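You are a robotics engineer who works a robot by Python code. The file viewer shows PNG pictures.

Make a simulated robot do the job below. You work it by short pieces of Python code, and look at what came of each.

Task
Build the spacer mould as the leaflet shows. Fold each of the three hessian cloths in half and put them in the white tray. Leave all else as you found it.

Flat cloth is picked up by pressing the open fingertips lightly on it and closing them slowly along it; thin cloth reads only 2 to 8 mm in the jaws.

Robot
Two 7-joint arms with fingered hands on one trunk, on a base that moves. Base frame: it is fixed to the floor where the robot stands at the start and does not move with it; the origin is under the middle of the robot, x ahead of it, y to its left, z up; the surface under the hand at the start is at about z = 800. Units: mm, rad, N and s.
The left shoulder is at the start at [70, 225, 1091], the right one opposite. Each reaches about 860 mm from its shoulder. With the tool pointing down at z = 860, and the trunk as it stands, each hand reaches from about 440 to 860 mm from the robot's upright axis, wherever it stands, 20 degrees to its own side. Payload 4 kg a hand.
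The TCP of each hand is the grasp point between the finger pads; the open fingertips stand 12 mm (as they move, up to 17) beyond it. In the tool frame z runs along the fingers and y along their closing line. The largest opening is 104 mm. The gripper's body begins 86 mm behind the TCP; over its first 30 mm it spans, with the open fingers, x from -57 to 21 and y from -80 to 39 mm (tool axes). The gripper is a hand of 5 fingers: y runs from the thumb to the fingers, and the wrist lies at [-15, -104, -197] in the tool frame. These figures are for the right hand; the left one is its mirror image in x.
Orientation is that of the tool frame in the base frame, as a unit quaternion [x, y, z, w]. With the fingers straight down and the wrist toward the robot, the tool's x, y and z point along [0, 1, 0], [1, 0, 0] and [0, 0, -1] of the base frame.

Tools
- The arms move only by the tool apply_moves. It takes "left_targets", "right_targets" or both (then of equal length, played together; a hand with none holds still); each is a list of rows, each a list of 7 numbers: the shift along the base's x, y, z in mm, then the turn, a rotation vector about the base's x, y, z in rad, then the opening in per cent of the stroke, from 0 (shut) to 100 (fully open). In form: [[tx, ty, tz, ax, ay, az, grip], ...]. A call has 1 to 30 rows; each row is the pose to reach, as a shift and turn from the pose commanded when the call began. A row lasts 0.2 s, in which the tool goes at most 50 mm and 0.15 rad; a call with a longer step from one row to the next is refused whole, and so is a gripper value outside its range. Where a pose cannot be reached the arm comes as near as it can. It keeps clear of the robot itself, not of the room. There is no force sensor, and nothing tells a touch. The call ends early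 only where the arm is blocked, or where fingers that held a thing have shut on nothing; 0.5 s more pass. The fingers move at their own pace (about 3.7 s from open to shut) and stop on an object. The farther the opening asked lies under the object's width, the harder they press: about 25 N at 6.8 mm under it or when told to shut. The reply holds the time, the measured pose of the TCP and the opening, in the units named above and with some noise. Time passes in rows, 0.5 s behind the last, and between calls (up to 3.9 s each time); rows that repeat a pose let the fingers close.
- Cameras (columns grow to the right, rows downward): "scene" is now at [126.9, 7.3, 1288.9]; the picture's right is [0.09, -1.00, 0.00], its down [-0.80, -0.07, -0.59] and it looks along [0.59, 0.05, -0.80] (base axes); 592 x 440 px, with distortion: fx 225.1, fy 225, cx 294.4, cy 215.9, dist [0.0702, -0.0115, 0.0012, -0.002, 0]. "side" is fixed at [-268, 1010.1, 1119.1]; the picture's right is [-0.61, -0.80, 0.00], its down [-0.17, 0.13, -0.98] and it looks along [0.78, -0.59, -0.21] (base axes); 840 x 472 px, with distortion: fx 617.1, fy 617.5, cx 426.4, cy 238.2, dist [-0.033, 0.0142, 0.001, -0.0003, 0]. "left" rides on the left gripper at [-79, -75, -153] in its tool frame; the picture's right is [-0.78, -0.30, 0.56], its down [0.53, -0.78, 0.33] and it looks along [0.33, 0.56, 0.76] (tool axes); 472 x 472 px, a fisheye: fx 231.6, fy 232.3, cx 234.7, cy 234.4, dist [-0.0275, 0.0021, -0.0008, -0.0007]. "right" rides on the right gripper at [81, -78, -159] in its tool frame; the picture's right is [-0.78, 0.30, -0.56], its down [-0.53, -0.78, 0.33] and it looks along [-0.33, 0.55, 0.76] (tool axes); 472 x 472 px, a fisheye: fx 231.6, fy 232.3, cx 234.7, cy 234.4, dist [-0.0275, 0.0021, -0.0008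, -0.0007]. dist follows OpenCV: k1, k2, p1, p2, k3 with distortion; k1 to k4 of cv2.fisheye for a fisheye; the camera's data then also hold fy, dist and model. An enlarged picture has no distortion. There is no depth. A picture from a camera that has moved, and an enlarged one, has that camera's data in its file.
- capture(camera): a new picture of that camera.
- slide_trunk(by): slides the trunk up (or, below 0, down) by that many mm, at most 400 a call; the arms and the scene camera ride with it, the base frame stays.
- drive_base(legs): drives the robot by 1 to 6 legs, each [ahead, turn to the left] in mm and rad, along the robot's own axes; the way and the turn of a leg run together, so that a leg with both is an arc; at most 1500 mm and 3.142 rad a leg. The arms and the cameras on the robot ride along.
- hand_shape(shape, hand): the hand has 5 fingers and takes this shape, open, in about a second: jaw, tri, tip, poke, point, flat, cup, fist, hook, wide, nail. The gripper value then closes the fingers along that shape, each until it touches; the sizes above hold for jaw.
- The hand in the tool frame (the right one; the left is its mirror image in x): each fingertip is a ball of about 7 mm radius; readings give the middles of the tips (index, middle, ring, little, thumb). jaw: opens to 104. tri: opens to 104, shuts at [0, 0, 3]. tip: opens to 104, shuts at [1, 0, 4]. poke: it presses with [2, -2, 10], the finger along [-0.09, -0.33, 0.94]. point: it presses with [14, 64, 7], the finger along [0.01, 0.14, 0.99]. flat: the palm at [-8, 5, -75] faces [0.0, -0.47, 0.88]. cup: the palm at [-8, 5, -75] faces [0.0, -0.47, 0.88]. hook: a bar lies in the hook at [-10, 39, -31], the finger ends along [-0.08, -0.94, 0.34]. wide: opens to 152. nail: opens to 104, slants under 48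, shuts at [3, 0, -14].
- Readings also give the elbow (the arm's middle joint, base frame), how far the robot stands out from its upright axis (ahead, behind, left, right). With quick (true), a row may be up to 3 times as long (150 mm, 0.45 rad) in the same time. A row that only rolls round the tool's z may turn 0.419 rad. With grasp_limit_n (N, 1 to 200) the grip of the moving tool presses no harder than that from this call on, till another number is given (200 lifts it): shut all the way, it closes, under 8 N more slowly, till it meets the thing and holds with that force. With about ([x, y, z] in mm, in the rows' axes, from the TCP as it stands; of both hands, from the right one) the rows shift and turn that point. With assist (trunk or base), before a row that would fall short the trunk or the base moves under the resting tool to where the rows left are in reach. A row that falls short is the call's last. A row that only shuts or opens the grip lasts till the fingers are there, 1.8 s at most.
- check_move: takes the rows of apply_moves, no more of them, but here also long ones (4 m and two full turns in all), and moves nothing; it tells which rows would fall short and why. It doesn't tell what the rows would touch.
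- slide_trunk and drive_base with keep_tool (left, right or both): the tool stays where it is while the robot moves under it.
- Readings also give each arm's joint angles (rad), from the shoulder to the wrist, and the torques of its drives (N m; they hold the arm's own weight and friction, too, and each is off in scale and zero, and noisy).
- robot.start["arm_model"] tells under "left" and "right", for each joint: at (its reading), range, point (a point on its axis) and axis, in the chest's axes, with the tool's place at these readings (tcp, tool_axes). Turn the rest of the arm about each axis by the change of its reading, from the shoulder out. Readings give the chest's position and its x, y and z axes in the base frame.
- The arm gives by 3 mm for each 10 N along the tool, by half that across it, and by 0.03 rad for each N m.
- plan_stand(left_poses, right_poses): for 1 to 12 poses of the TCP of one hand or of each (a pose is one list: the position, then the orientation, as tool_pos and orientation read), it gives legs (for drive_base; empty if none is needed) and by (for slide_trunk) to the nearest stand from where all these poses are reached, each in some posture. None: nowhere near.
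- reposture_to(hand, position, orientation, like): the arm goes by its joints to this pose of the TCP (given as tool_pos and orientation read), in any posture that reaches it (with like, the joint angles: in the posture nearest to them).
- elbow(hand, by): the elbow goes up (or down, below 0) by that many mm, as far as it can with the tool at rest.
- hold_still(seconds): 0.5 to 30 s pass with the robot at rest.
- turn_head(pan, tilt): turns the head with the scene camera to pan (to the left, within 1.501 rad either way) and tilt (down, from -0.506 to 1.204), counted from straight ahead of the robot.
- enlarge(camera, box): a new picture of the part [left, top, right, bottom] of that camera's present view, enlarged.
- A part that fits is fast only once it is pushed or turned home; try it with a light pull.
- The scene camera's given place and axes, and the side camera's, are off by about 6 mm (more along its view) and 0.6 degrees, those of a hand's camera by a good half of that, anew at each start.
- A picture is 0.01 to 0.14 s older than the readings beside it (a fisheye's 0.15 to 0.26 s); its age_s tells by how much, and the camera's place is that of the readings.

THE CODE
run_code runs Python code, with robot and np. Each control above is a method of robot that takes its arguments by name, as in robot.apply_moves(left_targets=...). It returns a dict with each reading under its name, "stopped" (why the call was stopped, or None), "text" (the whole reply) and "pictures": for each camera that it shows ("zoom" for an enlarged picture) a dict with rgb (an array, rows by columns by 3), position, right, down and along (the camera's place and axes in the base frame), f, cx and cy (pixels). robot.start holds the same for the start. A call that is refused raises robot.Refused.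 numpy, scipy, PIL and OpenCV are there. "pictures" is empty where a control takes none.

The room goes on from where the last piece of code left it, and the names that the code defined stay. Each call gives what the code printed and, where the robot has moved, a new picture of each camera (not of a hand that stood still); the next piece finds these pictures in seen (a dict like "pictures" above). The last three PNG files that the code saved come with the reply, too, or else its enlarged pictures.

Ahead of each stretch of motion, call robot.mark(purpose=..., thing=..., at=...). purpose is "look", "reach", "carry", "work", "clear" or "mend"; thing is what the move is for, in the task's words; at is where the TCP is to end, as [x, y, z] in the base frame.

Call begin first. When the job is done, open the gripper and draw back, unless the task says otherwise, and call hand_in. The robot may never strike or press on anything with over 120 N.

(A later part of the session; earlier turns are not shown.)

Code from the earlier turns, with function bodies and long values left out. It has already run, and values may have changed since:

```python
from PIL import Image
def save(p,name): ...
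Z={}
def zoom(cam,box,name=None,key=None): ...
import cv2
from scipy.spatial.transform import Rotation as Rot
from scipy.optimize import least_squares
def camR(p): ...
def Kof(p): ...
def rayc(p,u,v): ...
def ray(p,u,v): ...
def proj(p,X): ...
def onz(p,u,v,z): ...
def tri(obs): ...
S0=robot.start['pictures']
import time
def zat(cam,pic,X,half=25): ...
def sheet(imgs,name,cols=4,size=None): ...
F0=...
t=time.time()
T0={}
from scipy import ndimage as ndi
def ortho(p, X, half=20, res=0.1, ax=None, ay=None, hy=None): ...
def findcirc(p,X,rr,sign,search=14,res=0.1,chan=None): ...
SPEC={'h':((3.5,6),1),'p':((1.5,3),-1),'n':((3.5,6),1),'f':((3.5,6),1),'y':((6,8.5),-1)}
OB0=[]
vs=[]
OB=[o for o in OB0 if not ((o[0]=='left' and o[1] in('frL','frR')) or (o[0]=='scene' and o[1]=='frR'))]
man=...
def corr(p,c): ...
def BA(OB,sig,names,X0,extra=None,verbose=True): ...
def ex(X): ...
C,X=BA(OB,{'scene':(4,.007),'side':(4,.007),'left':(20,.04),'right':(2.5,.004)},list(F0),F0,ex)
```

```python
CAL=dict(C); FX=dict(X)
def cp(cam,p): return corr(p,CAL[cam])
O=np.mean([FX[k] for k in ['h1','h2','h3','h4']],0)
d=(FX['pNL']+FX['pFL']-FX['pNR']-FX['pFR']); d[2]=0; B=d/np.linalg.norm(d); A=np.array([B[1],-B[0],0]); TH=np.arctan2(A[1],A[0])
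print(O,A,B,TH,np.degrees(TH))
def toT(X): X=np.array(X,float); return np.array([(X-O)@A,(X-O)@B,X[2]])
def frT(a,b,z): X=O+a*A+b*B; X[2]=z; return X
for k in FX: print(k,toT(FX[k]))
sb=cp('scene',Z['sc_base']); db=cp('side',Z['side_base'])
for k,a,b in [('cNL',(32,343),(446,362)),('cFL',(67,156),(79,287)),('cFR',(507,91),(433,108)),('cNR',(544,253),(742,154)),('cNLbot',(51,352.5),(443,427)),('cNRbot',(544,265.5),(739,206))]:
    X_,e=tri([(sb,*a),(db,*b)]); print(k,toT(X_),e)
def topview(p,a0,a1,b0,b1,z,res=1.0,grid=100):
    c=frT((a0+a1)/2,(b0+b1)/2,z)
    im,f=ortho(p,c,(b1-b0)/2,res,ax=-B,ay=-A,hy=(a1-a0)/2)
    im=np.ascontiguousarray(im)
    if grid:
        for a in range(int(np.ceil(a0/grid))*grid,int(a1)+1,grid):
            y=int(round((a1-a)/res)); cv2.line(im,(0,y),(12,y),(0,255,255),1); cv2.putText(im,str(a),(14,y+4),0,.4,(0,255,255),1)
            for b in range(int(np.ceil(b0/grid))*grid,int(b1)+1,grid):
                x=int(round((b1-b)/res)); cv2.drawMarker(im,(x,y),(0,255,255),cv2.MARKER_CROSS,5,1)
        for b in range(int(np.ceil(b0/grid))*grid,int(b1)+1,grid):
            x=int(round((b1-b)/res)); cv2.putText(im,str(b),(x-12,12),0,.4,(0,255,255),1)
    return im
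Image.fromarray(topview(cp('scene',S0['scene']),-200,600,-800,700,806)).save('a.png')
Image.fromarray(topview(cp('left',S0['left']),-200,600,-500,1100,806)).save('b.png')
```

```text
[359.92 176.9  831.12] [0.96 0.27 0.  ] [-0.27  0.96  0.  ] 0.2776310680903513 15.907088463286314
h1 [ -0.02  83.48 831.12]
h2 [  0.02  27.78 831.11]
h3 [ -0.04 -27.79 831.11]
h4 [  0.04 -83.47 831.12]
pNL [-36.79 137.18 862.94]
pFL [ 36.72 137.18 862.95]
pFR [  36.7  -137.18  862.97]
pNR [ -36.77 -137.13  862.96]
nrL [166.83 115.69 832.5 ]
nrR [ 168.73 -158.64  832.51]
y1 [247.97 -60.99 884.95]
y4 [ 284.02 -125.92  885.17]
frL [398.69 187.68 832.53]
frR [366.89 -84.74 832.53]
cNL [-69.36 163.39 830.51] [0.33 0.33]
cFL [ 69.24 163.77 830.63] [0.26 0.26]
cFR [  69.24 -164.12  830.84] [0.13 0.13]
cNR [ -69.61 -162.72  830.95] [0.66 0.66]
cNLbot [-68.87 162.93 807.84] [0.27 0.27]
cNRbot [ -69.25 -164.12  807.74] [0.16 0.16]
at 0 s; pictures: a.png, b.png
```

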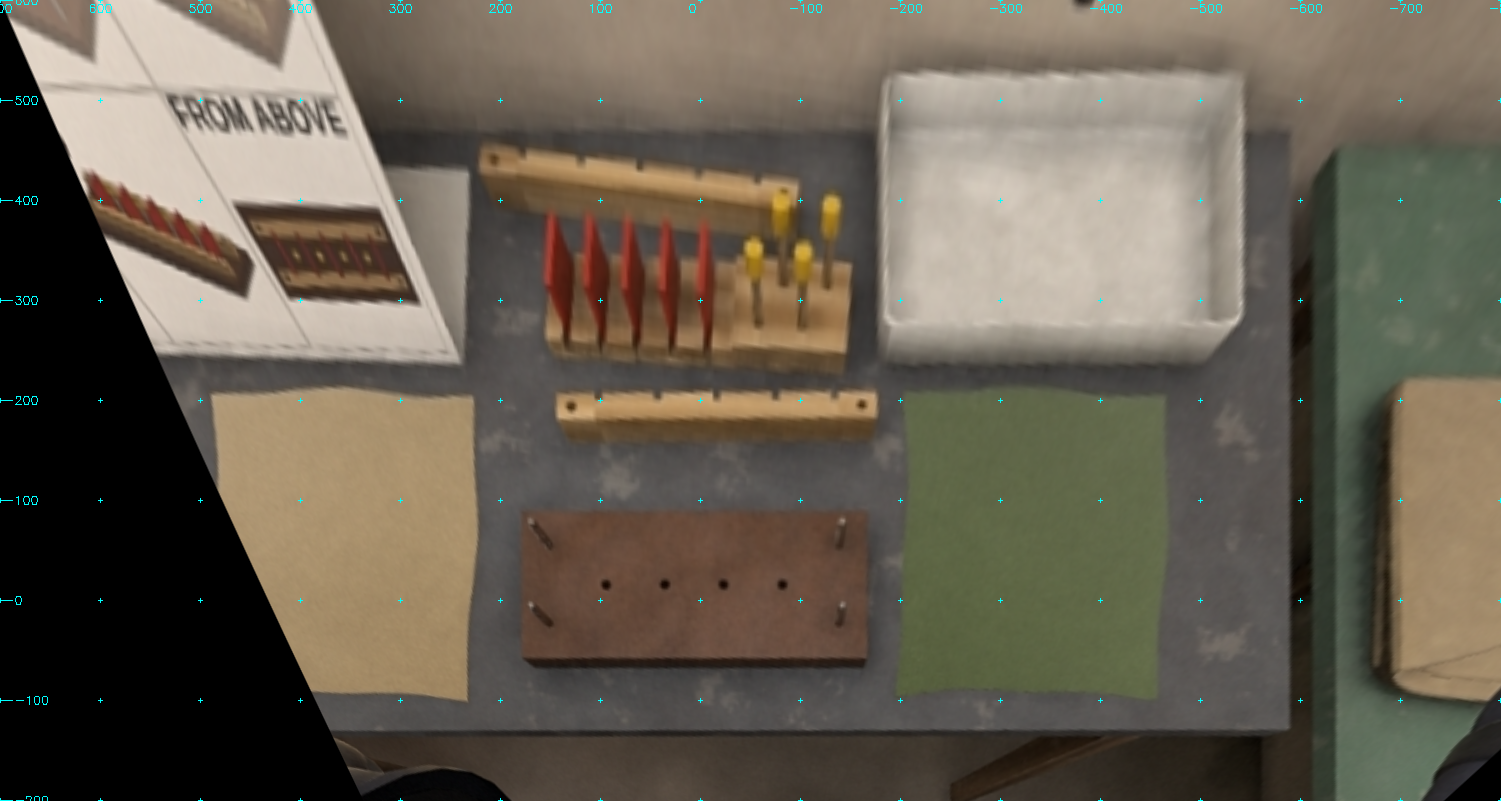

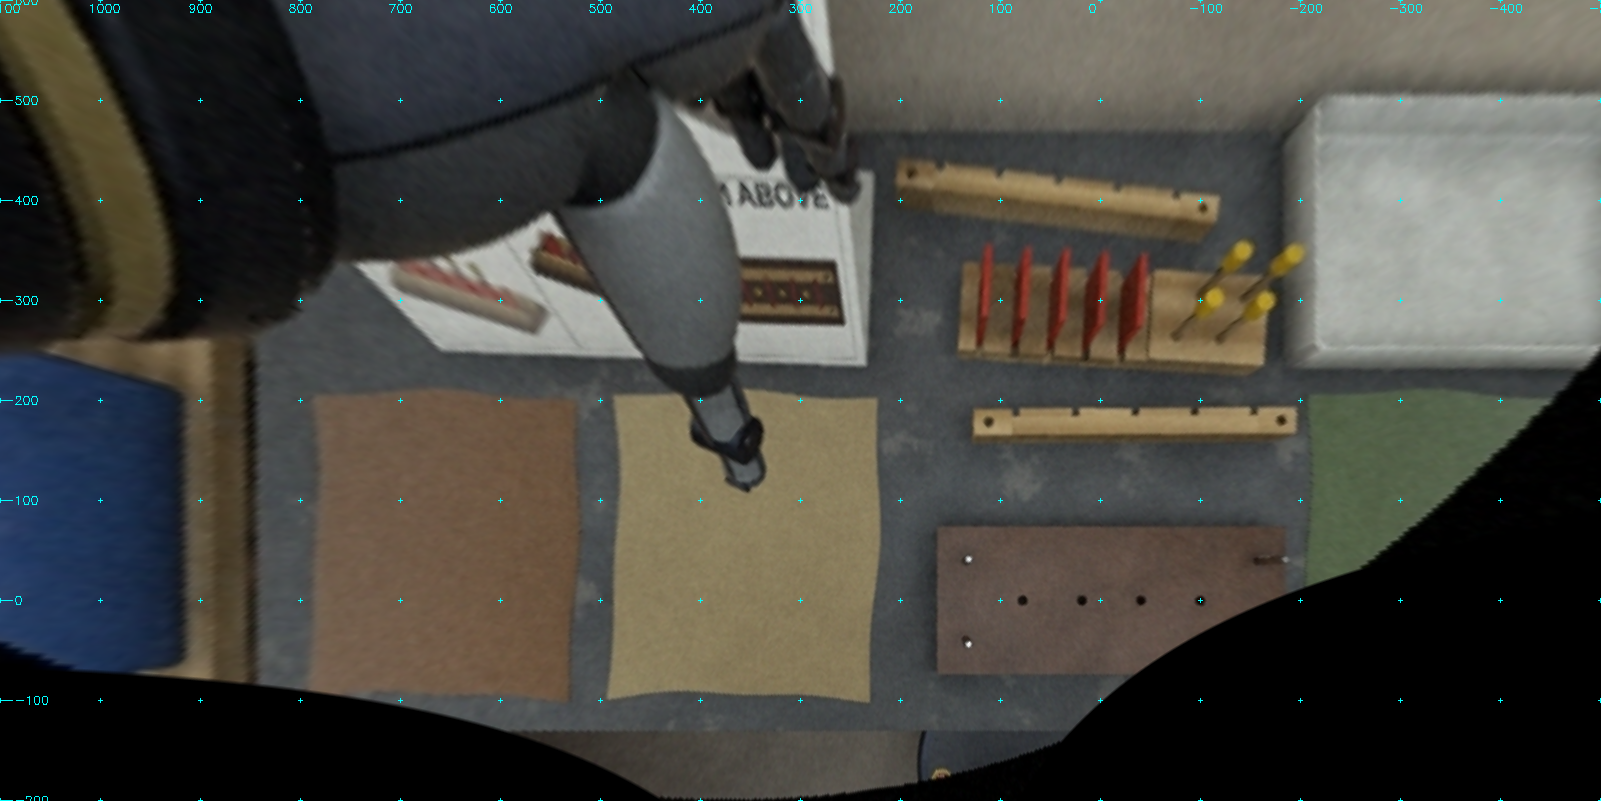

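```python
AM=robot.start['arm_model']
def fk(hand,q,full=False):
    m=AM[hand]; R=np.eye(3); t=np.zeros(3); P=[];Ax=[]
    for i in range(7):
        p=np.array(m['point'][i]); a=np.array(m['axis'][i],float); a/=np.linalg.norm(a)
        P.append(R@p+t); Ax.append(R@a)
        Ri=Rot.from_rotvec(a*(q[i]-m['at'][i])).as_matrix()
        t=t+R@(p-Ri@p); R=R@Ri
    X=R@np.array(m['tcp'])+t; Rt=R@np.array(m['tool_axes']).T
    return (X,Rt,np.array(P),np.array(Ax)) if full else (X,Rt)
def Rdown(yaw):
    return Rot.from_rotvec([0,0,yaw]).as_matrix()@np.array([[0,1,0],[1,0,0],[0,0,-1.]]).T
def ik(hand,X,R,stand,q0=None,tries=1,margin=0.0,seed=0):
    # stand: x,y,heading,chest z
    Rs=Rot.from_rotvec([0,0,stand[2]]).as_matrix(); Xc=Rs.T@(np.array(X)-[stand[0],stand[1],stand[3]]); Rc=Rs.T@R
    rg=np.array(AM[hand]['range']); lo=rg[:,0]+margin; hi=rg[:,1]-margin; mid=rg.mean(1); w=(hi-lo)/2
    rng=np.random.default_rng(seed); out=[]
    for t in range(tries):
        q=np.array(q0 if (q0 is not None and t==0) else (AM[hand]['at'] if t==0 else rng.uniform(lo,hi)),float)
        for it in range(150):
            x,Rt,P,Ax=fk(hand,q,True)
            e=np.r_[(Xc-x)/300,Rot.from_matrix(Rc@Rt.T).as_rotvec()]
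            J=np.r_[np.cross(Ax,x-P).T/300,Ax.T]
            Jp=J.T@np.linalg.inv(J@J.T+1e-3*np.eye(6))
            s=(q-mid)/w
            dq=Jp@e+((np.eye(7)-np.linalg.pinv(J)@J)@(-0.1*s**5) if it<120 else 0)
            n=np.abs(dq).max(); q=np.clip(q+dq*min(1,0.3/max(n,1e-9)),lo,hi)
            if n<2e-4: break
        if np.linalg.norm(e)<3e-3:
            out.append((float(np.minimum(q-rg[:,0],rg[:,1]-q).min()),q,Rs@P[3]+[stand[0],stand[1],stand[3]]))
    return sorted(out,key=lambda o:-o[0])
x,Rt,P,_=fk('left',AM['left']['at'],True); print(np.linalg.norm(P[3]-P[1]),np.linalg.norm(P[5]-P[3]),np.linalg.norm(P[6]-P[5]))
print(toT([0,0,0]))
p=zoom('scene',[165,135,245,195],'a.png','sc_pl')
p=zoom('side',[395,225,495,290],'b.png','side_pl')
p=zoom('left',[275,140,360,228],'c.png','l_pl')
```

```text
330.63187989061186 310.6159203904397 55.040530520699015
[-394.62  -71.48    0.  ]
at 0 s; pictures: a.png, b.png, c.png
```

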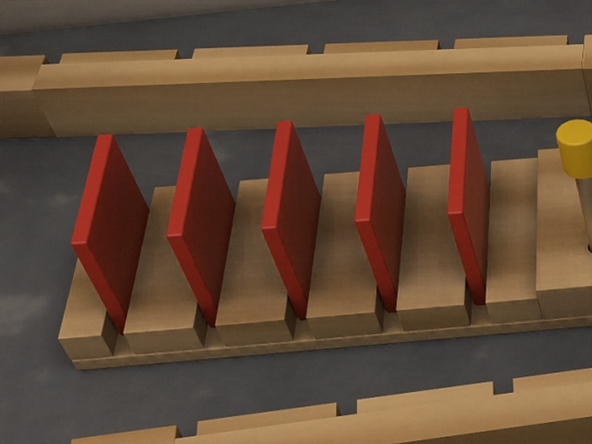

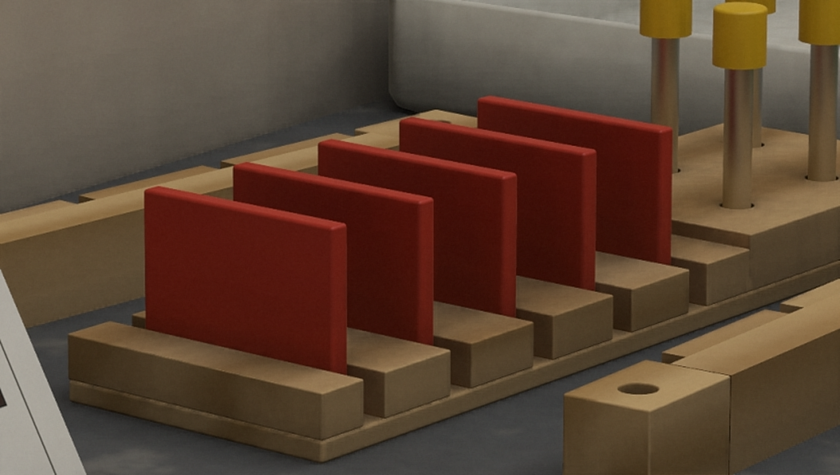

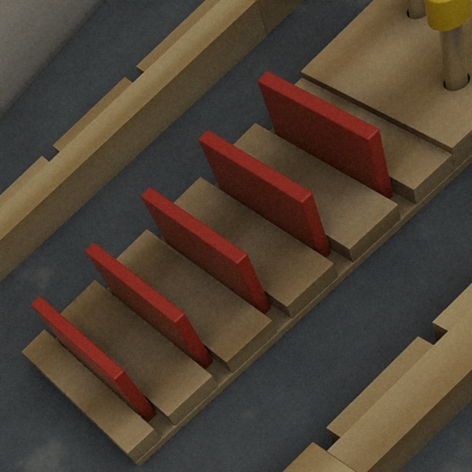

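```python
s=cp('scene',Z['sc_pl']); d=cp('side',Z['side_pl']); l=cp('left',Z['l_pl'])
near=[((79,243),(339,226),(119,374)),((175,236),(426,200),(178,316)),((269,228),(509,175),(241,256)),((363,220),(589,151),(306,196)),((456,212),(665,129),(373,133))]
far=[((105,135),(152,187),(36,300)),((195,128),(241,163),(91,245)),((284,121),(326,141),(147,190)),((373,114),(406,119),(205,134)),((461,108),(485,97),(264,74))]
PL=[]
for n,f in zip(near,far):
    X1,e1=tri([(s,*n[0]),(d,*n[1]),(l,*n[2])]); X2,e2=tri([(s,*f[0]),(d,*f[1]),(l,*f[2])])
    t1,t2=toT(X1),toT(X2); print(t1,t2,e1,e2,np.linalg.norm(X1-X2),np.degrees(np.arctan2(*(t2-t1)[1::-1]))); PL.append((X1+X2)/2)
print('rack corner top',toT(tri([(s,59,338),(d,323,392),(l,131,452)])[0]),'bot',toT(tri([(s,77,368),(d,324,462),(l,139,466)])[0]))
print('plate bottom near',toT(tri([(s,124,333),(l,152,420)])[0]))
# rail from above
p=zoom('scene',[168,172,232,212],key='nr1'); p2=zoom('scene',[232,168,296,208],key='nr2')
im=topview(cp('scene',p),145,195,-25,140,832.5,0.15,0); im2=topview(cp('scene',p2),145,195,-185,-20,832.5,0.15,0)
pl=zoom('left',[325,180,390,250],key='nr3'); im3=topview(cp('left',pl),145,195,-25,140,832.5,0.15,0)
sheet([im,im2,im3],'a.png',cols=1)
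p=zoom('side',[465,210,515,260],'b.png','side_y')
p=zoom('scene',[235,132,285,180],'c.png','sc_y')
```

```text
[248.3  122.84 861.05] [308.92 119.29 861.45] [0.11 0.07 0.05] [0.03 0.17 0.18] 60.72753537735132 -3.350573022859325
[246.67  89.06 860.95] [306.94  85.27 861.56] [0.51 0.21 0.48] [0.33 0.23 0.47] 60.39206770087184 -3.5962053932279807
[244.74  55.22 861.1 ] [304.9   51.63 861.49] [0.55 0.09 0.48] [0.41 0.29 0.48] 60.26724762386777 -3.4198437180847376
[242.6   21.52 861.15] [303.03  17.95 861.32] [0.29 0.21 0.1 ] [0.41 0.34 0.6 ] 60.53425628090904 -3.384446360140778
[240.78 -12.28 861.01] [300.97 -15.93 861.53] [0.12 0.19 0.09] [0.23 0.2  0.36] 60.3069822141804 -3.467098311053717
rack corner top [237.97 142.58 825.75] bot [238.48 143.12 808.73]
plate bottom near [246.77 123.88 816.08]
at 0 s; pictures: a.png, b.png, c.png
```

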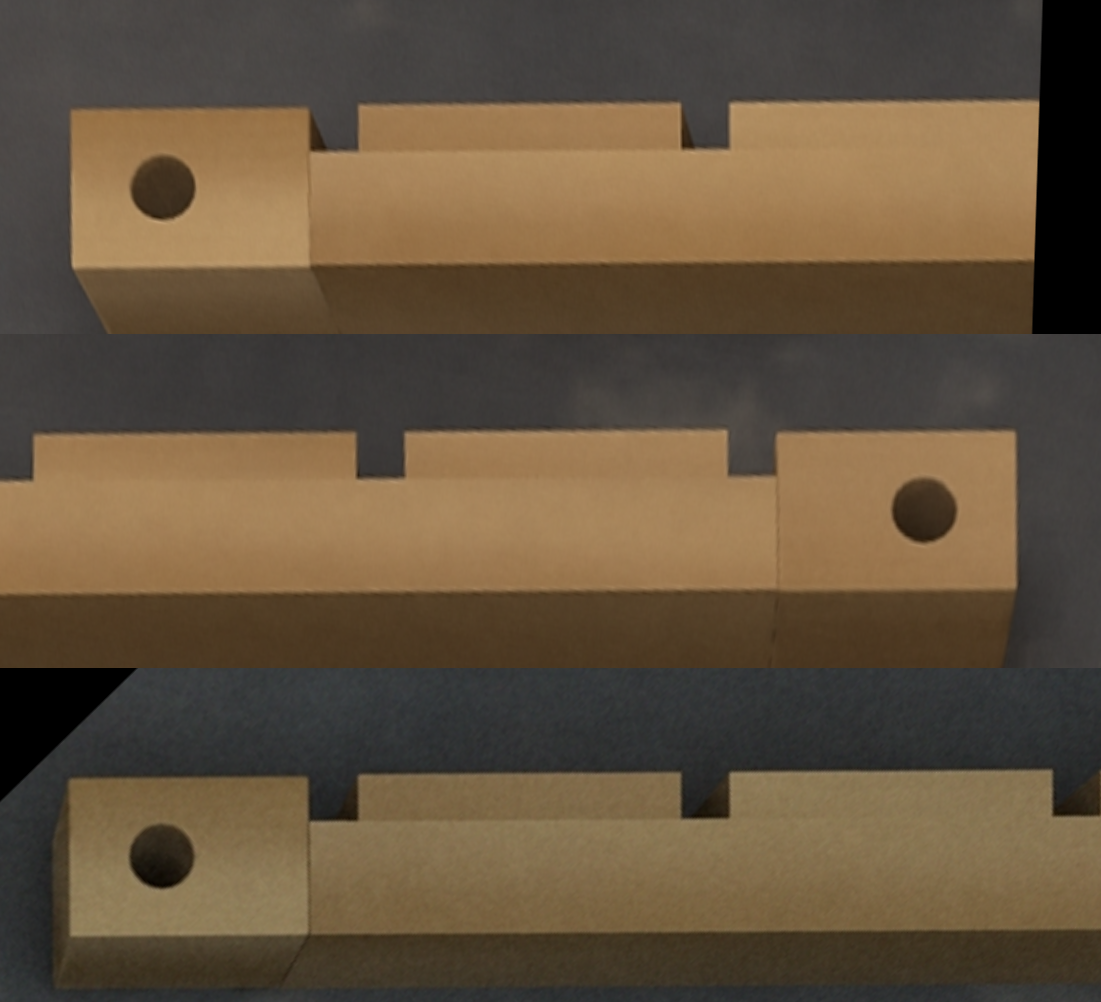

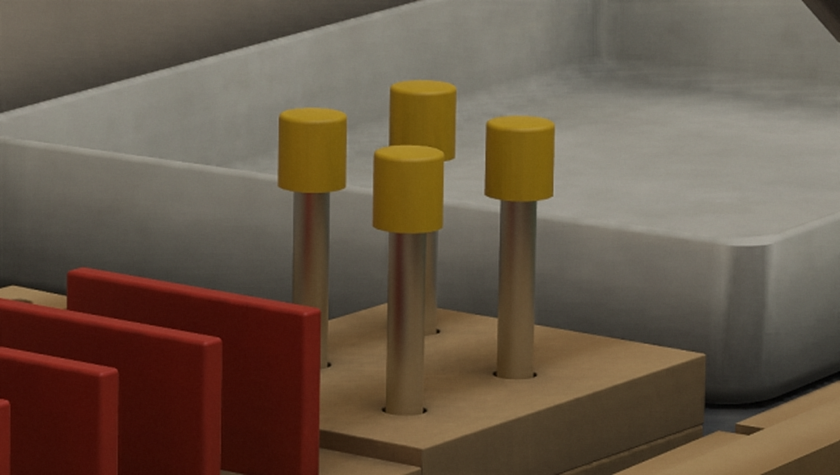

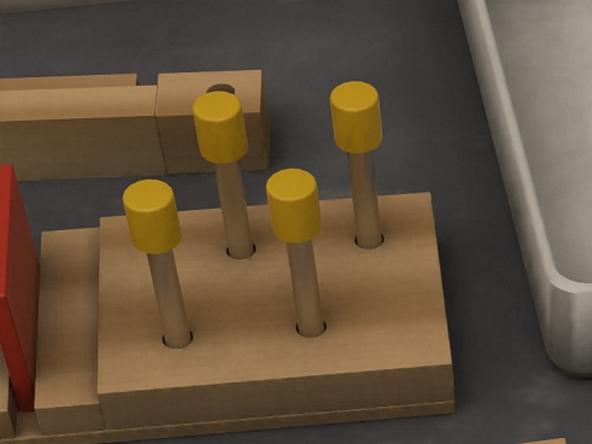

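```python
def standT(a,b,h,z): X=frT(a,b,0); return (X[0],X[1],TH+h,z)
def best(hand,a,b,z,yaw,st,tries=6):
    o=ik(hand,frT(a,b,z),Rdown(TH+np.radians(yaw)),st,tries=tries)
    return round(o[0][0],2) if o else None
poses=[('nr0',168,-21,822,0),('nr180',168,-21,822,180),('fr0',383,51,822,-6.7),('bn0',-37,0,845,0),('bf0',37,0,845,0),('bf180',37,0,845,180),('pl+90',275,120,852,86.6),('pl-90',275,120,852,-93.4),('b+90',0,0,870,90),('b-90',0,0,870,-90),('y',284,-126,878,0)]
print([p[0] for p in poses])
t=time.time()
for nm,st in [('here',(0,0,0,1091)),('here+150',(0,0,0,1241)),('here+280',(0,0,0,1371))]:
    for hand in ['left','right']:
        print(nm,hand,[best(hand,*p[1:],st,tries=4) for p in poses])
print(time.time()-t)
```

```text
['nr0', 'nr180', 'fr0', 'bn0', 'bf0', 'bf180', 'pl+90', 'pl-90', 'b+90', 'b-90', 'y']
here left [0.45, 0.25, 0.82, None, None, 0.31, 0.18, 0.49, None, 0.16, 0.54]
here right [0.22, None, None, 0.18, 0.23, None, None, None, 0.46, None, 0.27]
here+150 left [0.61, 0.35, 0.88, 0.08, 0.23, 0.43, 0.06, 0.58, None, 0.33, 0.68]
here+150 right [0.17, None, None, 0.31, 0.28, None, None, None, 0.46, None, 0.19]
here+280 left [0.78, None, None, 0.47, 0.59, 0.62, 0.46, None, 0.1, 0.65, 0.61]
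here+280 right [None, None, None, 0.33, 0.25, None, None, None, 0.4, None, None]
9.874991416931152
at 0 s; pictures: none, as the robot has not moved
```

```python
def poseT(a,b,z,yaw): return list(frT(a,b,z))+list(Rot.from_matrix(Rdown(TH+np.radians(yaw))).as_quat())
P=[poseT(168,-21,822,0),poseT(-37,0,845,0),poseT(-37,0,900,0),poseT(383,51,822,-6.7),poseT(37,0,845,180),poseT(37,0,900,180),poseT(275,120,852,-93),poseT(275,-14,852,-93),poseT(0,111,870,-90),poseT(0,-111,870,-90),poseT(284,-126,878,0),poseT(0,83,930,0)]
r=robot.plan_stand(left_poses=P); print(r['text'])
poses=[('nr0',168,-21,822,0),('fr0',383,51,822,-6.7),('bn0',-37,0,845,0),('bn0h',-37,0,900,0),('bf180',37,0,845,180),('bf180h',37,0,900,180),('pl1',275,120,852,-93.4),('pl5',275,-14,852,-93.4),('b1',0,111,915,-90),('b5',0,-111,870,-90),('y',284,-126,878,0),('yb',0,83,930,0),('yb',0,-83,890,0)]
print([p[0] for p in poses])
for nm,st in [('here+200',(0,0,0,1291)),('here+240',(0,0,0,1331)),('back80+160',(-80,0,0,1251)),('back80+200',(-80,0,0,1291))]:
    print(nm,[best('left',*p[1:],st,tries=4) for p in poses])
```

```text
legs: [[225.0, 0.0]]
by: 300.0
['nr0', 'fr0', 'bn0', 'bn0h', 'bf180', 'bf180h', 'pl1', 'pl5', 'b1', 'b5', 'y', 'yb', 'yb']
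here+200 [0.73, 0.69, 0.22, 0.06, 0.46, 0.43, 0.6, 0.69, 0.38, 0.52, 0.71, None, 0.31]
here+240 [0.84, 0.44, 0.34, 0.17, 0.59, 0.45, 0.34, 0.47, 0.46, 0.62, 0.66, 0.08, 0.4]
back80+160 [0.75, None, 0.29, 0.17, 0.34, 0.31, None, None, 0.55, 0.72, 0.55, 0.12, 0.25]
back80+200 [0.84, None, 0.39, 0.25, 0.36, 0.33, None, None, 0.62, 0.8, 0.49, 0.2, 0.33]
at 0 s; pictures: scene, side
```

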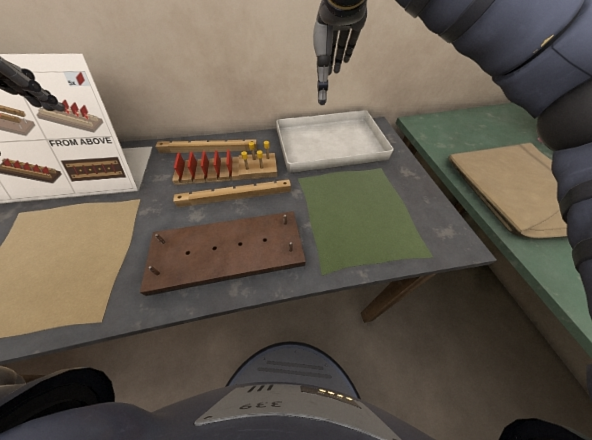

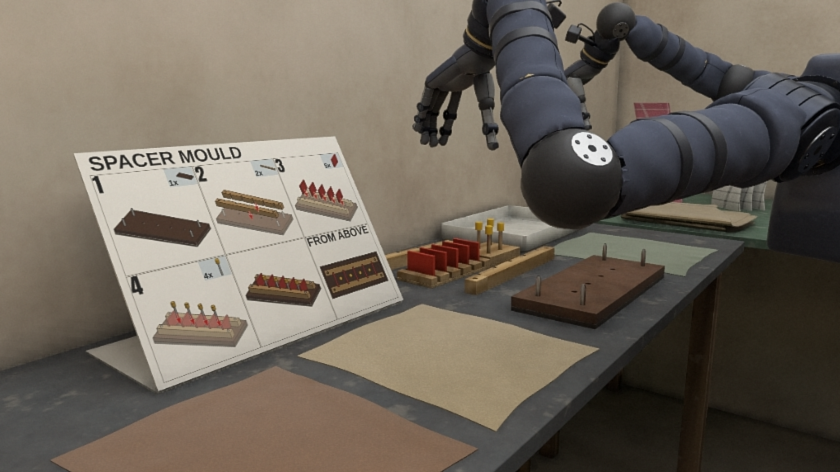

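```python
for nm,*pp in poses:
    r=robot.plan_stand(left_poses=[poseT(*pp)]); print(nm,r['text'].replace('\n',' '))
ST=robot.start
def curpose(hand,r=None):
    r=r or ST
    return np.array(r[hand+'_tool_pos'],float),Rot.from_quat(r[hand+'_orientation']).as_matrix()
def row(hand,X,R,g):
    x0,R0=curpose(hand); return list(np.array(X)-x0)+list(Rot.from_matrix(R@R0.T).as_rotvec())+[g]
for nm,*pp in poses[:6]:
    r=robot.check_move(left_targets=[row('left',frT(*pp[:3]),Rdown(TH+np.radians(pp[3])),50)]); print(nm,r['text'])
```

```text
nr0 legs: [] by: 0.0
fr0 legs: [[75.0, 0.0]] by: 0.0
bn0 legs: [[-75.0, 0.0]] by: 0.0
bn0h legs: [[-75.0, 0.0]] by: 0.0
bf180 legs: [] by: 0.0
bf180h legs: [] by: 0.0
pl1 legs: [[75.0, 0.0]] by: 0.0
pl5 legs: [[75.0, 0.0]] by: 0.0
b1 legs: [] by: 0.0
b5 legs: [] by: 0.0
y legs: [] by: 0.0
yb legs: [[-75.0, 0.0]] by: 0.0
yb legs: [] by: 0.0
nr0 every row is in reach
left fingertips at the last pose, as now bent (base frame): [[584.0, 213.0, 819.0], [581.0, 229.0, 818.0], [577.0, 246.0, 822.0], [570.0, 260.0, 841.0], [470.0, 186.0, 820.0]]
fr0 every row is in reach
left fingertips at the last pose, as now bent (base frame): [[772.0, 334.0, 819.0], [771.0, 351.0, 818.0], [769.0, 368.0, 822.0], [763.0, 382.0, 841.0], [656.0, 321.0, 820.0]]
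bn0 left hand would fall short: row 1 (row 1: joint 4 at its end (1 is at the shoulder); short by 206.0 mm and 0.157 rad; the last pose is in reach with the trunk moved by 150.0 mm; with assist the robot looks for a place from which the rows are in reach)
left fingertips at the last pose, as now bent (base frame): [[382.0, 177.0, 842.0], [378.0, 193.0, 841.0], [374.0, 210.0, 845.0], [367.0, 224.0, 864.0], [267.0, 150.0, 843.0]]
bn0h left hand would fall short: row 1 (row 1: joint 4 at its end (1 is at the shoulder); short by 176.0 mm and 0.157 rad; the last pose is in reach with the trunk moved by -200.0 mm; with assist the robot looks for a place from which the rows are in reach)
left fingertips at the last pose, as now bent (base frame): [[382.0, 177.0, 897.0], [378.0, 193.0, 896.0], [374.0, 210.0, 900.0], [367.0, 224.0, 919.0], [267.0, 150.0, 898.0]]
bf180 every row is in reach
left fingertips at the last pose, as now bent (base frame): [[338.0, 177.0, 842.0], [342.0, 160.0, 841.0], [345.0, 143.0, 845.0], [352.0, 130.0, 864.0], [452.0, 203.0, 843.0]]
bf180h every row is in reach
left fingertips at the last pose, as now bent (base frame): [[338.0, 177.0, 897.0], [342.0, 160.0, 896.0], [345.0, 143.0, 900.0], [352.0, 130.0, 919.0], [452.0, 203.0, 898.0]]
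at 0 s; pictures: scene, side
```

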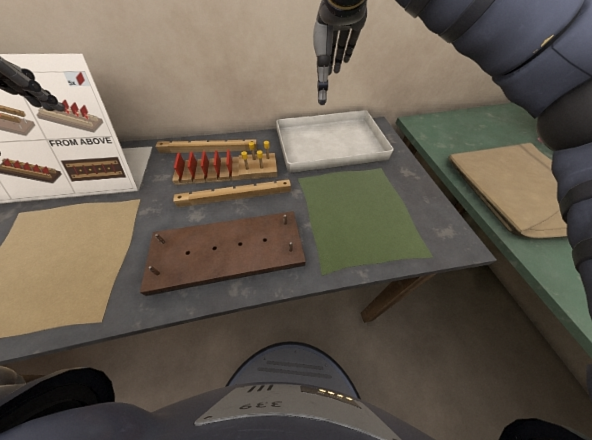

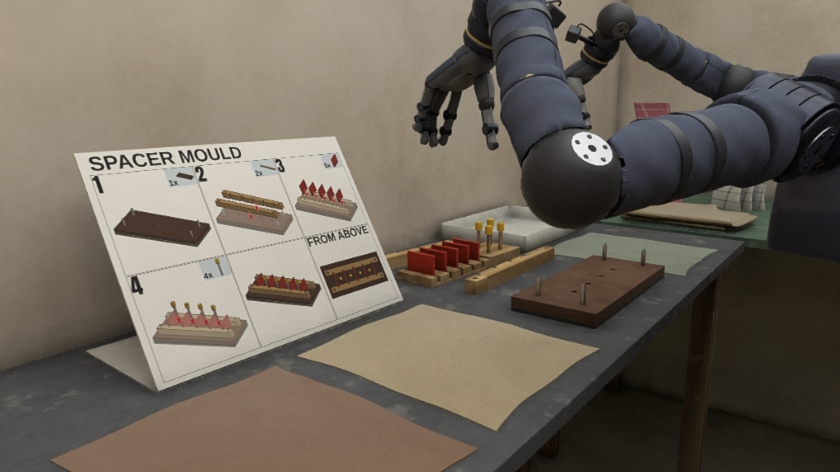

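```python
from scipy.spatial.transform import Slerp
CMD={h:curpose(h) for h in ('left','right')}; GR={'left':100.,'right':100.}
def upd(r):
    global ST
    if 'left_tool_pos' in r: ST=r
    return r
def resync(hands=('left','right')):
    for h in hands: CMD[h]=curpose(h)
def yawof(R): return np.degrees(np.arctan2(R[1,1],R[0,1])-TH)
def show(h='left',r=None):
    r=r or ST; x,R=curpose(h,r); xc,Rc=CMD[h]
    print(h,'t',r['time_s'],'stop',r['stopped'],'T',toT(x),'yaw %.2f'%yawof(R),'err',np.array([(x-xc)@A,(x-xc)@B,(x-xc)[2]]),np.degrees(Rot.from_matrix(R@Rc.T).as_rotvec()),'w',r[h+'_gripper_width'],'q',np.array(r[h+'_joint angles']),'elb',r[h+'_elbow'],'chest',r['chest position'])
def mark(purpose,thing,at): robot.mark(purpose=purpose,thing=thing,at=[float(v) for v in at])
def RT(yaw): return Rdown(TH+np.radians(yaw))
def dense(start,way,blend):
    # way: list of (X,R,grip); rounded corners
    pts=[start]+list(way); X=[np.array(p[0],float) for p in pts]; n=len(pts)-1
    S=np.linspace(0,n,n*200+1)
    sl=Slerp(np.arange(n+1),Rot.from_matrix([p[1] for p in pts]))
    def lin(s): 
        s=np.clip(s,0,n); return np.array([np.interp(s,np.arange(n+1),[x[k] for x in X]) for k in range(3)]).T
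    P=lin(S); Q=S.copy()
    for i in range(1,n):
        bl=blend[i-1] if np.ndim(blend) else blend
        l0=np.linalg.norm(X[i]-X[i-1]); l1=np.linalg.norm(X[i+1]-X[i])
        if bl<=0 or l0<1e-6 or l1<1e-6: continue
        f0=min(.5,bl/l0); f1=min(.5,bl/l1); m=(S>i-f0)&(S<i+f1)
        t=np.where(S[m]<i,.5*(S[m]-i+f0)/f0,.5+.5*(S[m]-i)/f1)[:,None]
        P[m]=(1-t)**2*lin(i-f0)+2*t*(1-t)*X[i]+t**2*lin(i+f1)
    return P,sl(Q),np.interp(S,np.arange(n+1),[p[2] for p in pts])
def plan(ways,v=40,w=0.13,blend=40,ease=2.0,vend=None,nmin=1):
    D={h:dense((CMD[h][0],CMD[h][1],GR[h]),wy,blend) for h,wy in ways.items()}
    N=len(next(iter(D.values()))[0]); eff=np.zeros(N-1)
    for P,R,G in D.values():
        vv=v if not np.ndim(v) else np.repeat(v,200)
        eff=np.maximum(eff,np.maximum(np.linalg.norm(np.diff(P,axis=0),axis=1)/vv,(R[1:]*R[:-1].inv()).magnitude()/w))
    eff=eff+1e-6; L=np.r_[0,np.cumsum(eff)]
    # ease in and out
    sp=np.minimum(1,np.sqrt(2*np.minimum(L[:-1]+eff/2,L[-1]-L[:-1]-eff/2)/ease)) if ease else np.ones(N-1)
    T=np.r_[0,np.cumsum(eff/np.maximum(sp,1e-3))]; n=max(nmin,int(np.ceil(T[-1])))
    idx=np.interp(np.linspace(0,T[-1],n+1)[1:],T,np.arange(N))
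    out={}
    for h,(P,R,G) in D.items():
        ar=np.arange(N); Rs=Slerp(ar,R)(np.clip(idx,0,N-1)).as_matrix()
        out[h]=[(np.array([np.interp(i,ar,P[:,k]) for k in range(3)]),Rs[j],float(np.interp(i,ar,G))) for j,i in enumerate(idx)]
    return out
def rowsof(h,seq):
    x0,R0=CMD[h]; return [[float(v) for v in list(X-x0)+list(Rot.from_matrix(R@R0.T).as_rotvec())+[np.clip(g,0,100)]] for X,R,g in seq]
def play(seqs,**kw):
    n=len(next(iter(seqs.values())))
    for i in range(0,n,30):
        r=upd(robot.apply_moves(**{h+'_targets':rowsof(h,s[i:i+30]) for h,s in seqs.items()},**kw))
        for h,s in seqs.items(): e=s[i:i+30][-1]; CMD[h]=(np.array(e[0]),np.array(e[1])); GR[h]=e[2]
        if r['stopped']:
            print('STOPPED',r['stopped']); print(r['text'][:600]); resync(list(seqs)); break
    return r
def check(seqs):
    n=len(next(iter(seqs.values()))); k=list(range(n)) if n<=30 else sorted(set(np.linspace(0,n-1,30).round().astype(int)))
    r=robot.check_move(**{h+'_targets':rowsof(h,[s[i] for i in k]) for h,s in seqs.items()})
    t=r['text'].split('\n'); ok=t[0].startswith('every row'); print(n,'rows:',' | '.join(x for x in t if 'fingertips' not in x)); return ok
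def go(h,way,chk=True,kw={},**k):
    s=plan({h:way},**k)
    if chk and not check(s): raise RuntimeError('not in reach')
    r=play(s,**kw); show(h); return r
mark('reach','near rail of the spacer mould',ST['left_tool_pos'])
r=upd(robot.slide_trunk(by=240,keep_tool='left')); print(r['text']); resync(); show()
```

```text
time_s: 4.1
left_tool_pos: [414.9, 426.8, 1064.5]
left_orientation: [0.707, 0.707, 0.001, -0.001]
left_gripper_width: 103.7
left_shape: jaw
left_fingertips: [[-6.0, 58.2, 3.0], [11.1, 58.8, 4.2], [27.6, 59.6, 0.0], [42.7, 57.3, -18.7], [-0.1, -59.4, 2.1]]
left_joint angles: [-0.18, 0.763, 0.508, 2.185, 0.874, -1.515, 0.108]
left_joint torques: [4.67, 11.54, 5.98, 4.52, 0.16, 0.72, 0.06]
left_elbow: [46.0, 460.0, 1100.0]
right_tool_pos: [603.2, -8.2, 1312.5]
right_orientation: [0.708, 0.707, -0.001, -0.001]
right_gripper_width: 103.7
right_shape: jaw
right_fingertips: [[6.0, 58.4, 2.8], [-11.0, 59.1, 4.0], [-28.3, 59.1, 0.3], [-42.4, 57.1, -19.2], [0.0, -58.4, 1.8]]
right_joint angles: [1.726, 0.248, -1.225, 1.449, 1.07, -1.705, 1.084]
right_joint torques: [20.37, -0.56, 8.42, 0.62, -0.63, 0.18, -0.18]
right_elbow: [390.0, -288.0, 1388.1]
trunk travel left (down, up): [-826.0, 114.0]
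robot x, y, heading: [-1.5, -2.0, 0.0]
stands out: [680.0, 270.0, 530.0, 360.0]
chest position: [0.3, 0.3, 1331.5]
chest axes: [[1.0, 0.0, -0.0002], [0.0, 1.0, -0.0002], [0.0002, 0.0002, 1.0]]
head pan, tilt: [0.089, 0.935]
left t 4.1 stop None T [ 121.37  225.26 1064.5 ] yaw -15.91 err [0. 0. 0.] [0. 0. 0.] w 103.7 q [-0.18  0.76  0.51  2.19  0.87 -1.51  0.11] elb [46.0, 460.0, 1100.0] chest [0.3, 0.3, 1331.5]
at 4 s; pictures: scene, right, side
```

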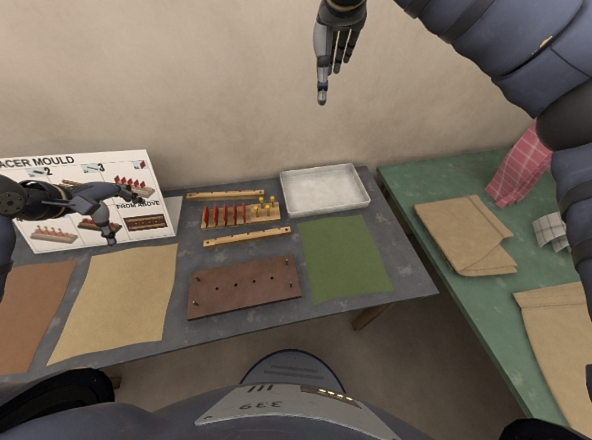

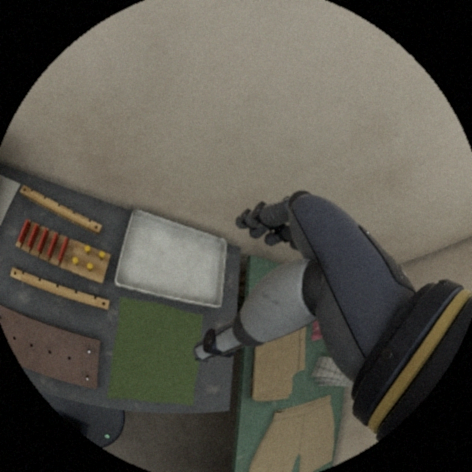

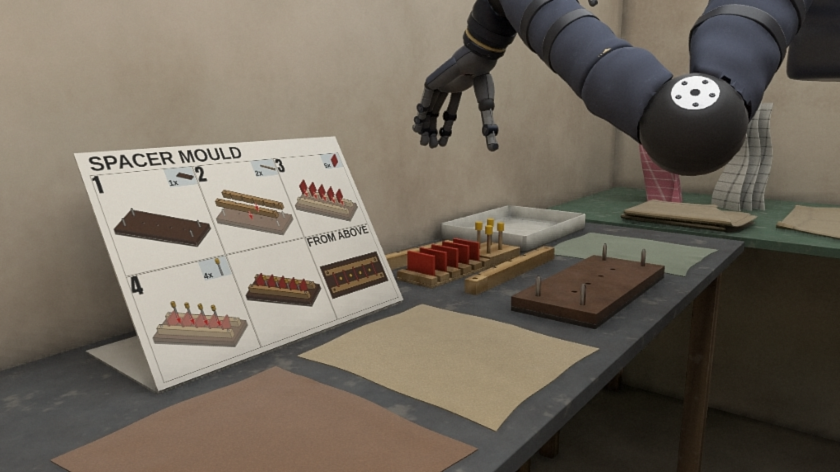

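```python
def observe(cam,keys,search=5,half=16,minsc=1.3,name=None,pos=None):
    pic=robot.capture(camera=cam)['pictures'][cam]; pc=cp(cam,pic); out=[]; vs=[]; H,W=pic['rgb'].shape[:2]
    for k in keys:
        Xk=(pos or FX)[k]; u,v=proj(pc,Xk)
        if not(8<u<W-8 and 8<v<H-8): continue
        if pic.get('model')=='fisheye' and np.hypot(u-pic['cx'],v-pic['cy'])>245: continue
        hh=max(half,int(14*pic['f']/np.linalg.norm(Xk-pc['position'])))
        p=zat(cam,pc,Xk,hh); rr,sg=SPEC[k[0]]
        P,R,sc,vv=findcirc(cp(cam,p),Xk,rr,sg,search=search)
        print(cam,k,'d(T)',np.array([(P-Xk)@A,(P-Xk)@B]),'R %.2f sc %.1f'%(R,sc))
        cv2.putText(vv,cam+' '+k,(5,22),0,.7,(255,255,255),2); vs.append(vv)
        if sc>minsc: out.append((cam,k,p,proj(cp(cam,p),P)))
    if name and vs: sheet(vs,name,cols=7,size=180)
    return out
o1=observe('scene',list(FX),name='a.png'); o2=observe('right',list(FX),name='b.png')
```

```text
scene h1 d(T) [0.97 0.22] R 4.80 sc 2.5
scene h2 d(T) [0.99 0.17] R 4.81 sc 2.3
scene h3 d(T) [1.09 0.11] R 4.80 sc 2.4
scene h4 d(T) [ 0.93 -0.07] R 4.80 sc 2.4
scene pNL d(T) [0.95 0.46] R 2.19 sc 3.4
scene pFL d(T) [1.27 0.45] R 2.20 sc 2.6
scene pFR d(T) [ 1.18 -0.24] R 2.20 sc 3.1
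scene pNR d(T) [ 0.96 -0.15] R 2.19 sc 3.6
scene nrL d(T) [1.57 0.37] R 4.83 sc 3.1
scene nrR d(T) [ 1.38 -0.14] R 4.83 sc 3.1
scene y1 d(T) [ 1.59 -0.11] R 7.20 sc 1.7
scene y4 d(T) [ 1.53 -0.24] R 7.29 sc 2.1
scene frL d(T) [2.   0.51] R 4.84 sc 2.5
scene frR d(T) [ 1.76 -0.06] R 4.88 sc 2.8
right h1 d(T) [-0.15 -0.2 ] R 4.58 sc 2.0
right h2 d(T) [-0.16 -0.26] R 4.51 sc 1.9
right h3 d(T) [-0.29 -0.6 ] R 4.85 sc 2.1
right h4 d(T) [-0.38 -0.71] R 4.83 sc 2.2
right pFR d(T) [-0.31 -0.97] R 2.26 sc 4.7
right pNR d(T) [-0.5  -0.82] R 2.26 sc 4.4
right nrL d(T) [ 0.26 -0.34] R 4.75 sc 2.9
right nrR d(T) [ 0.13 -0.93] R 4.73 sc 3.1
right y1 d(T) [ 0.33 -0.65] R 7.09 sc 1.8
right y4 d(T) [ 0.5  -0.77] R 7.17 sc 1.7
right frL d(T) [ 0.56 -0.17] R 4.76 sc 2.2
right frR d(T) [ 0.53 -0.68] R 4.79 sc 2.8
at 4 s; pictures: a.png, b.png
```

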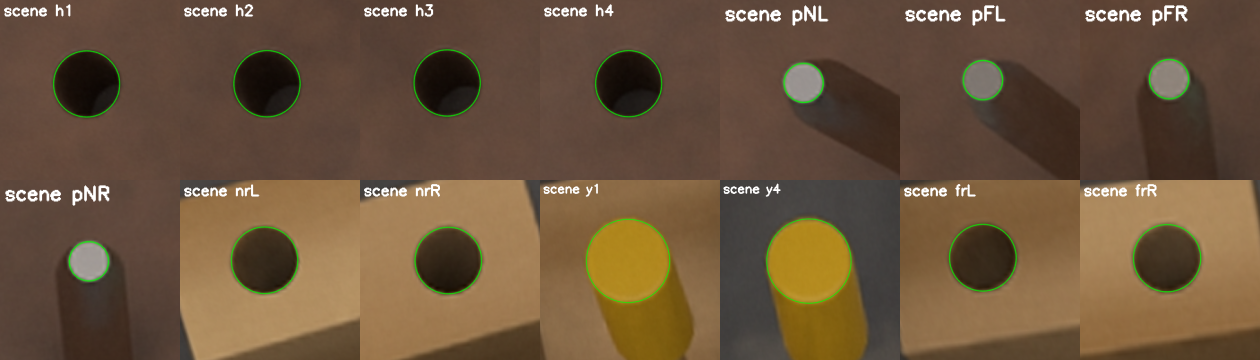

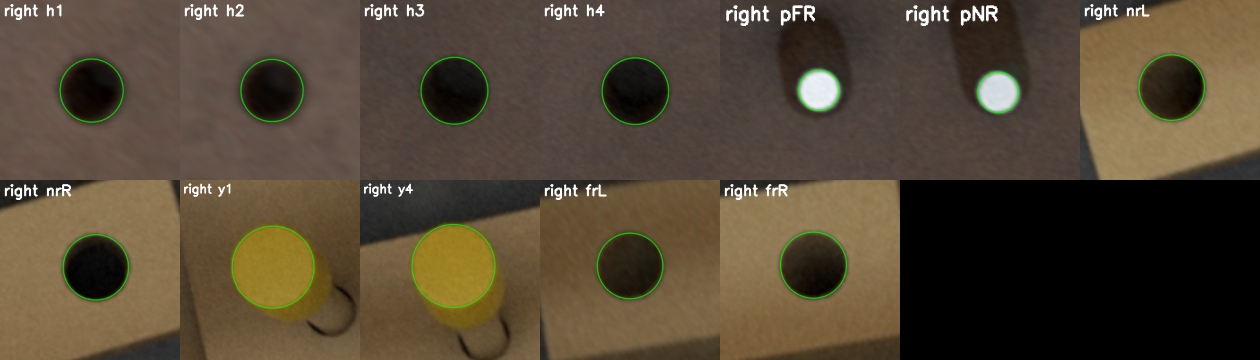

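```python
VIEWS=[]
def addview(obs,sp=0.4,sr=0.001):
    if obs: VIEWS.append(dict(cam=obs[0][0],keys=[o[1] for o in obs],pos=np.array([o[2]['position'] for o in obs],float),R=np.array([camR(o[2]) for o in obs]),d=np.array([rayc(o[2],*o[3]) for o in obs]),sp=sp,sr=sr))
for c in ['scene','side','left','right']: addview([o for o in OB if o[0]==c],*((0.01,1e-5) if c=='side' else (0.4,.001) if c!='scene' else (.2,.0005)))
addview(o1,.2,.0005); addview(o2)
PRI={'scene':[4,4,10,.007,.007,.007],'side':[4,4,10,.007,.007,.007],'left':[3,3,15,.004,.004,.004],'right':[3,3,8,.004,.004,.004]}
GROUPS=[['h1','h2','h3','h4'],['pNL','pFL','pFR','pNR'],['nrL','nrR','frL','frR']]
def BA2(verbose=True,extra=None):
    cams=list(PRI); names=sorted({k for v in VIEWS for k in v['keys']}); nv=len(VIEWS); o0=24+6*nv
    ix={k:i for i,k in enumerate(names)}
    def res(x):
        Cc=x[:24].reshape(4,6); V=x[24:o0].reshape(nv,6); P=x[o0:].reshape(-1,3); r=[]
        for v,dv in zip(VIEWS,V):
            c=Cc[cams.index(v['cam'])]+dv
            Xc=np.einsum('nij,nj->ni',v['R'],P[[ix[k] for k in v['keys']]]-v['pos'])-c[:3]
            R0=v['R'][0]; Rc=R0@Rot.from_rotvec(np.zeros(3)).as_matrix()@R0.T
            Xc=Xc@Rot.from_rotvec(c[3:]).as_matrix().T
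            L=np.linalg.norm(Xc,axis=1)[:,None]
            r.append((np.cross(Xc/L,v['d'])/np.hypot(3e-4,0.05/L)).ravel())
        r.append((Cc/np.array([PRI[c] for c in cams])).ravel())
        r.append((V/np.array([[v['sp']]*3+[v['sr']]*3 for v in VIEWS])).ravel())
        for g in GROUPS:
            z=P[[ix[k] for k in g if k in ix],2]; r.append((z-z.mean())/0.1)
        if extra: r.append(np.array(extra({k:P[ix[k]] for k in names},dict(zip(cams,Cc)))))
        return np.concatenate(r)
    x0=np.r_[np.concatenate([CAL[c] for c in cams]),np.zeros(6*nv),np.concatenate([FX[k] for k in names])]
    o=least_squares(res,x0,x_scale='jac',loss='soft_l1',f_scale=2); x=o.x
    sd=np.sqrt(np.diag(np.linalg.inv(o.jac.T@o.jac)))
    for i,c in enumerate(cams):
        CAL[c]=x[6*i:6*i+6]
        if verbose: print(c,CAL[c][:3],np.degrees(CAL[c][3:]),'sd',sd[6*i:6*i+3],np.degrees(sd[6*i+3:6*i+6]))
    for k in names:
        FX[k]=x[o0+3*ix[k]:o0+3*ix[k]+3]
        if verbose: print(k,toT(FX[k]),'sd',sd[o0+3*ix[k]:o0+3*ix[k]+3])
    V=x[24:o0].reshape(nv,6)
    if verbose:
        print('cost',o.cost,'n',len(o.fun))
        for v,dv in zip(VIEWS,V):
            if v['cam']!='side': print(' view',v['cam'],dv[:3],np.degrees(dv[3:]))
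    return V
V=BA2()
nr=(FX['nrL']+FX['nrR'])/2; d=toT(FX['nrL'])-toT(FX['nrR']); ynr=-np.degrees(np.arctan2(d[0],d[1])); print(toT(nr),ynr)
tgt=nr-2.5*B; tgt[2]=895
mark('reach','near rail of the spacer mould',tgt)
r=go('left',[(tgt+[0,0,50],RT(ynr),60),(tgt,RT(ynr),52)])
```

```text
scene [ 0.74  1.73 11.86] [ 0.48 -0.57  0.19] sd [2.03 1.95 3.71] [0.07 0.09 0.11]
side [ 0.85 -1.19 -3.97] [ 0.41  0.33 -0.19] sd [2.81 2.81 3.53] [0.07 0.13 0.09]
left [ -1.38   1.65 -13.86] [-0.15 -0.21  0.19] sd [2.07 2.13 3.45] [0.11 0.1  0.12]
right [ 1.34 -0.81 11.74] [ 0.25  0.06 -0.01] sd [2.09 2.08 3.61] [0.1  0.09 0.11]
frL [404.79 185.01 823.33] sd [2.82 2.25 3.13]
frR [372.88 -89.07 823.31] sd [2.85 2.24 3.13]
h1 [  3.77  79.96 822.2 ] sd [2.76 1.93 3.1 ]
h2 [  3.85  23.92 822.19] sd [2.77 1.93 3.1 ]
h3 [  3.8  -32.05 822.18] sd [2.79 1.94 3.1 ]
h4 [  3.89 -88.1  822.2 ] sd [2.81 1.96 3.1 ]
nrL [171.77 112.46 823.3 ] sd [2.75 2.01 3.13]
nrR [ 173.71 -163.6   823.3 ] sd [2.84 2.08 3.13]
pFL [ 40.79 134.   854.25] sd [2.74 1.94 3.09]
pFR [  40.88 -142.17  854.26] sd [2.82 1.99 3.09]
pNL [-33.22 133.97 854.26] sd [2.75 1.92 3.09]
pNR [ -33.05 -142.14  854.26] sd [2.84 1.97 3.09]
y1 [253.46 -65.34 876.02] sd [2.79 2.11 3.12]
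y4 [ 289.78 -130.63  876.13] sd [2.83 2.17 3.13]
cost 10.892088064879626 n 285
 view scene [-0.   -0.01  0.03] [ 0. -0. -0.]
 view left [-0.02  0.03 -0.01] [-0.01 -0.01  0.01]
 view right [ 0.18  0.02 -0.01] [ 0.02 -0.01  0.01]
 view scene [ 0.    0.01 -0.02] [0. 0. 0.]
 view right [-0.16 -0.03  0.04] [-0.01  0.01 -0.01]
[172.74 -25.57 823.3 ] 0.4035424700163886
11 rows: every row is in reach
left t 6.9 stop None T [172.06 -28.86 895.6 ] yaw 0.35 err [-0.68 -0.79  0.6 ] [ 0.07  0.09 -0.05] w 54.3 q [ 0.21  0.27 -0.39  1.78 -0.08 -1.37  0.71] elb [154.0, 307.0, 1022.0] chest [0.2, 0.1, 1331.5]
at 7 s; pictures: scene, left, side
```

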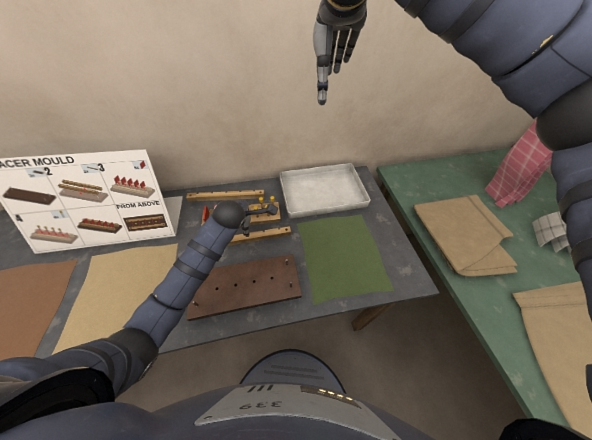

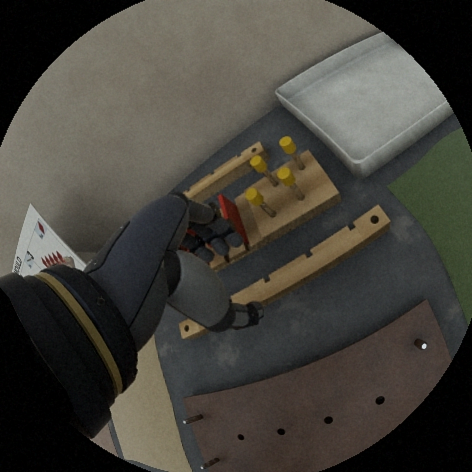

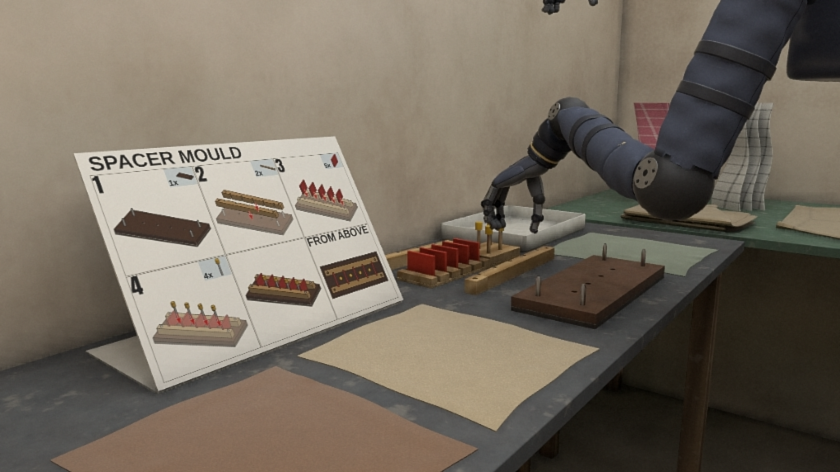

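```python
o=observe('left',list(FX),search=6,name='a.png')
def tipsW(h,r=None):
    r=r or ST; x,R=curpose(h,r); return x+np.array(r[h+'_fingertips'])@R.T
def overlay(p,pts,rad=7,col=(0,255,0)):
    im=np.ascontiguousarray(np.asarray(p['rgb']).astype(np.uint8)).copy()
    for X in pts:
        d=X-p['position']; d/=np.linalg.norm(d); e1=np.cross(d,[0,0,1.]); e1/=np.linalg.norm(e1); e2=np.cross(d,e1)
        th=np.linspace(0,2*np.pi,40); c=proj(p,X+rad*(np.cos(th)[:,None]*e1+np.sin(th)[:,None]*e2))
        cv2.polylines(im,[(c*16).astype(np.int32)],True,col,1,cv2.LINE_AA,4)
    return im
def bright(im,g=0.6): return (255*(np.asarray(im)/255.)**g).astype(np.uint8)
tp=tipsW('left')
p=zoom('side',[470,185,560,245]); p['rgb']=bright(p['rgb']); Image.fromarray(overlay(cp('side',p),tp)).save('b.png')
p=zoom('left',[160,190,300,350]); p['rgb']=bright(p['rgb']); Image.fromarray(cv2.resize(overlay(cp('left',p),tp),None,fx=2,fy=2)).save('c.png')
print(ST['left_fingertips'])
```

```text
left h1 d(T) [1.51 0.51] R 4.86 sc 2.6
left h2 d(T) [1.45 0.61] R 4.84 sc 2.4
left h3 d(T) [1.43 0.61] R 4.88 sc 2.5
left h4 d(T) [1.32 0.61] R 4.89 sc 2.4
left pFL d(T) [1.47 0.71] R 2.20 sc 3.7
left pFR d(T) [1.32 0.63] R 2.21 sc 4.9
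left nrL d(T) [1.59 0.69] R 4.85 sc 3.0
left nrR d(T) [1.67 0.46] R 4.85 sc 2.9
left y1 d(T) [2.09 0.82] R 7.23 sc 1.4
left y4 d(T) [2.33 0.52] R 7.38 sc 2.1
left frL d(T) [ 0.86 -3.99] R 3.42 sc 0.3
left frR d(T) [2.8  0.61] R 4.85 sc 2.6
[[-5.8, 34.2, 5.2], [10.6, 34.1, 4.0], [26.6, 35.4, -0.1], [42.1, 36.9, -12.5], [-0.3, -34.7, 2.6]]
at 7 s; pictures: a.png, b.png, c.png
```

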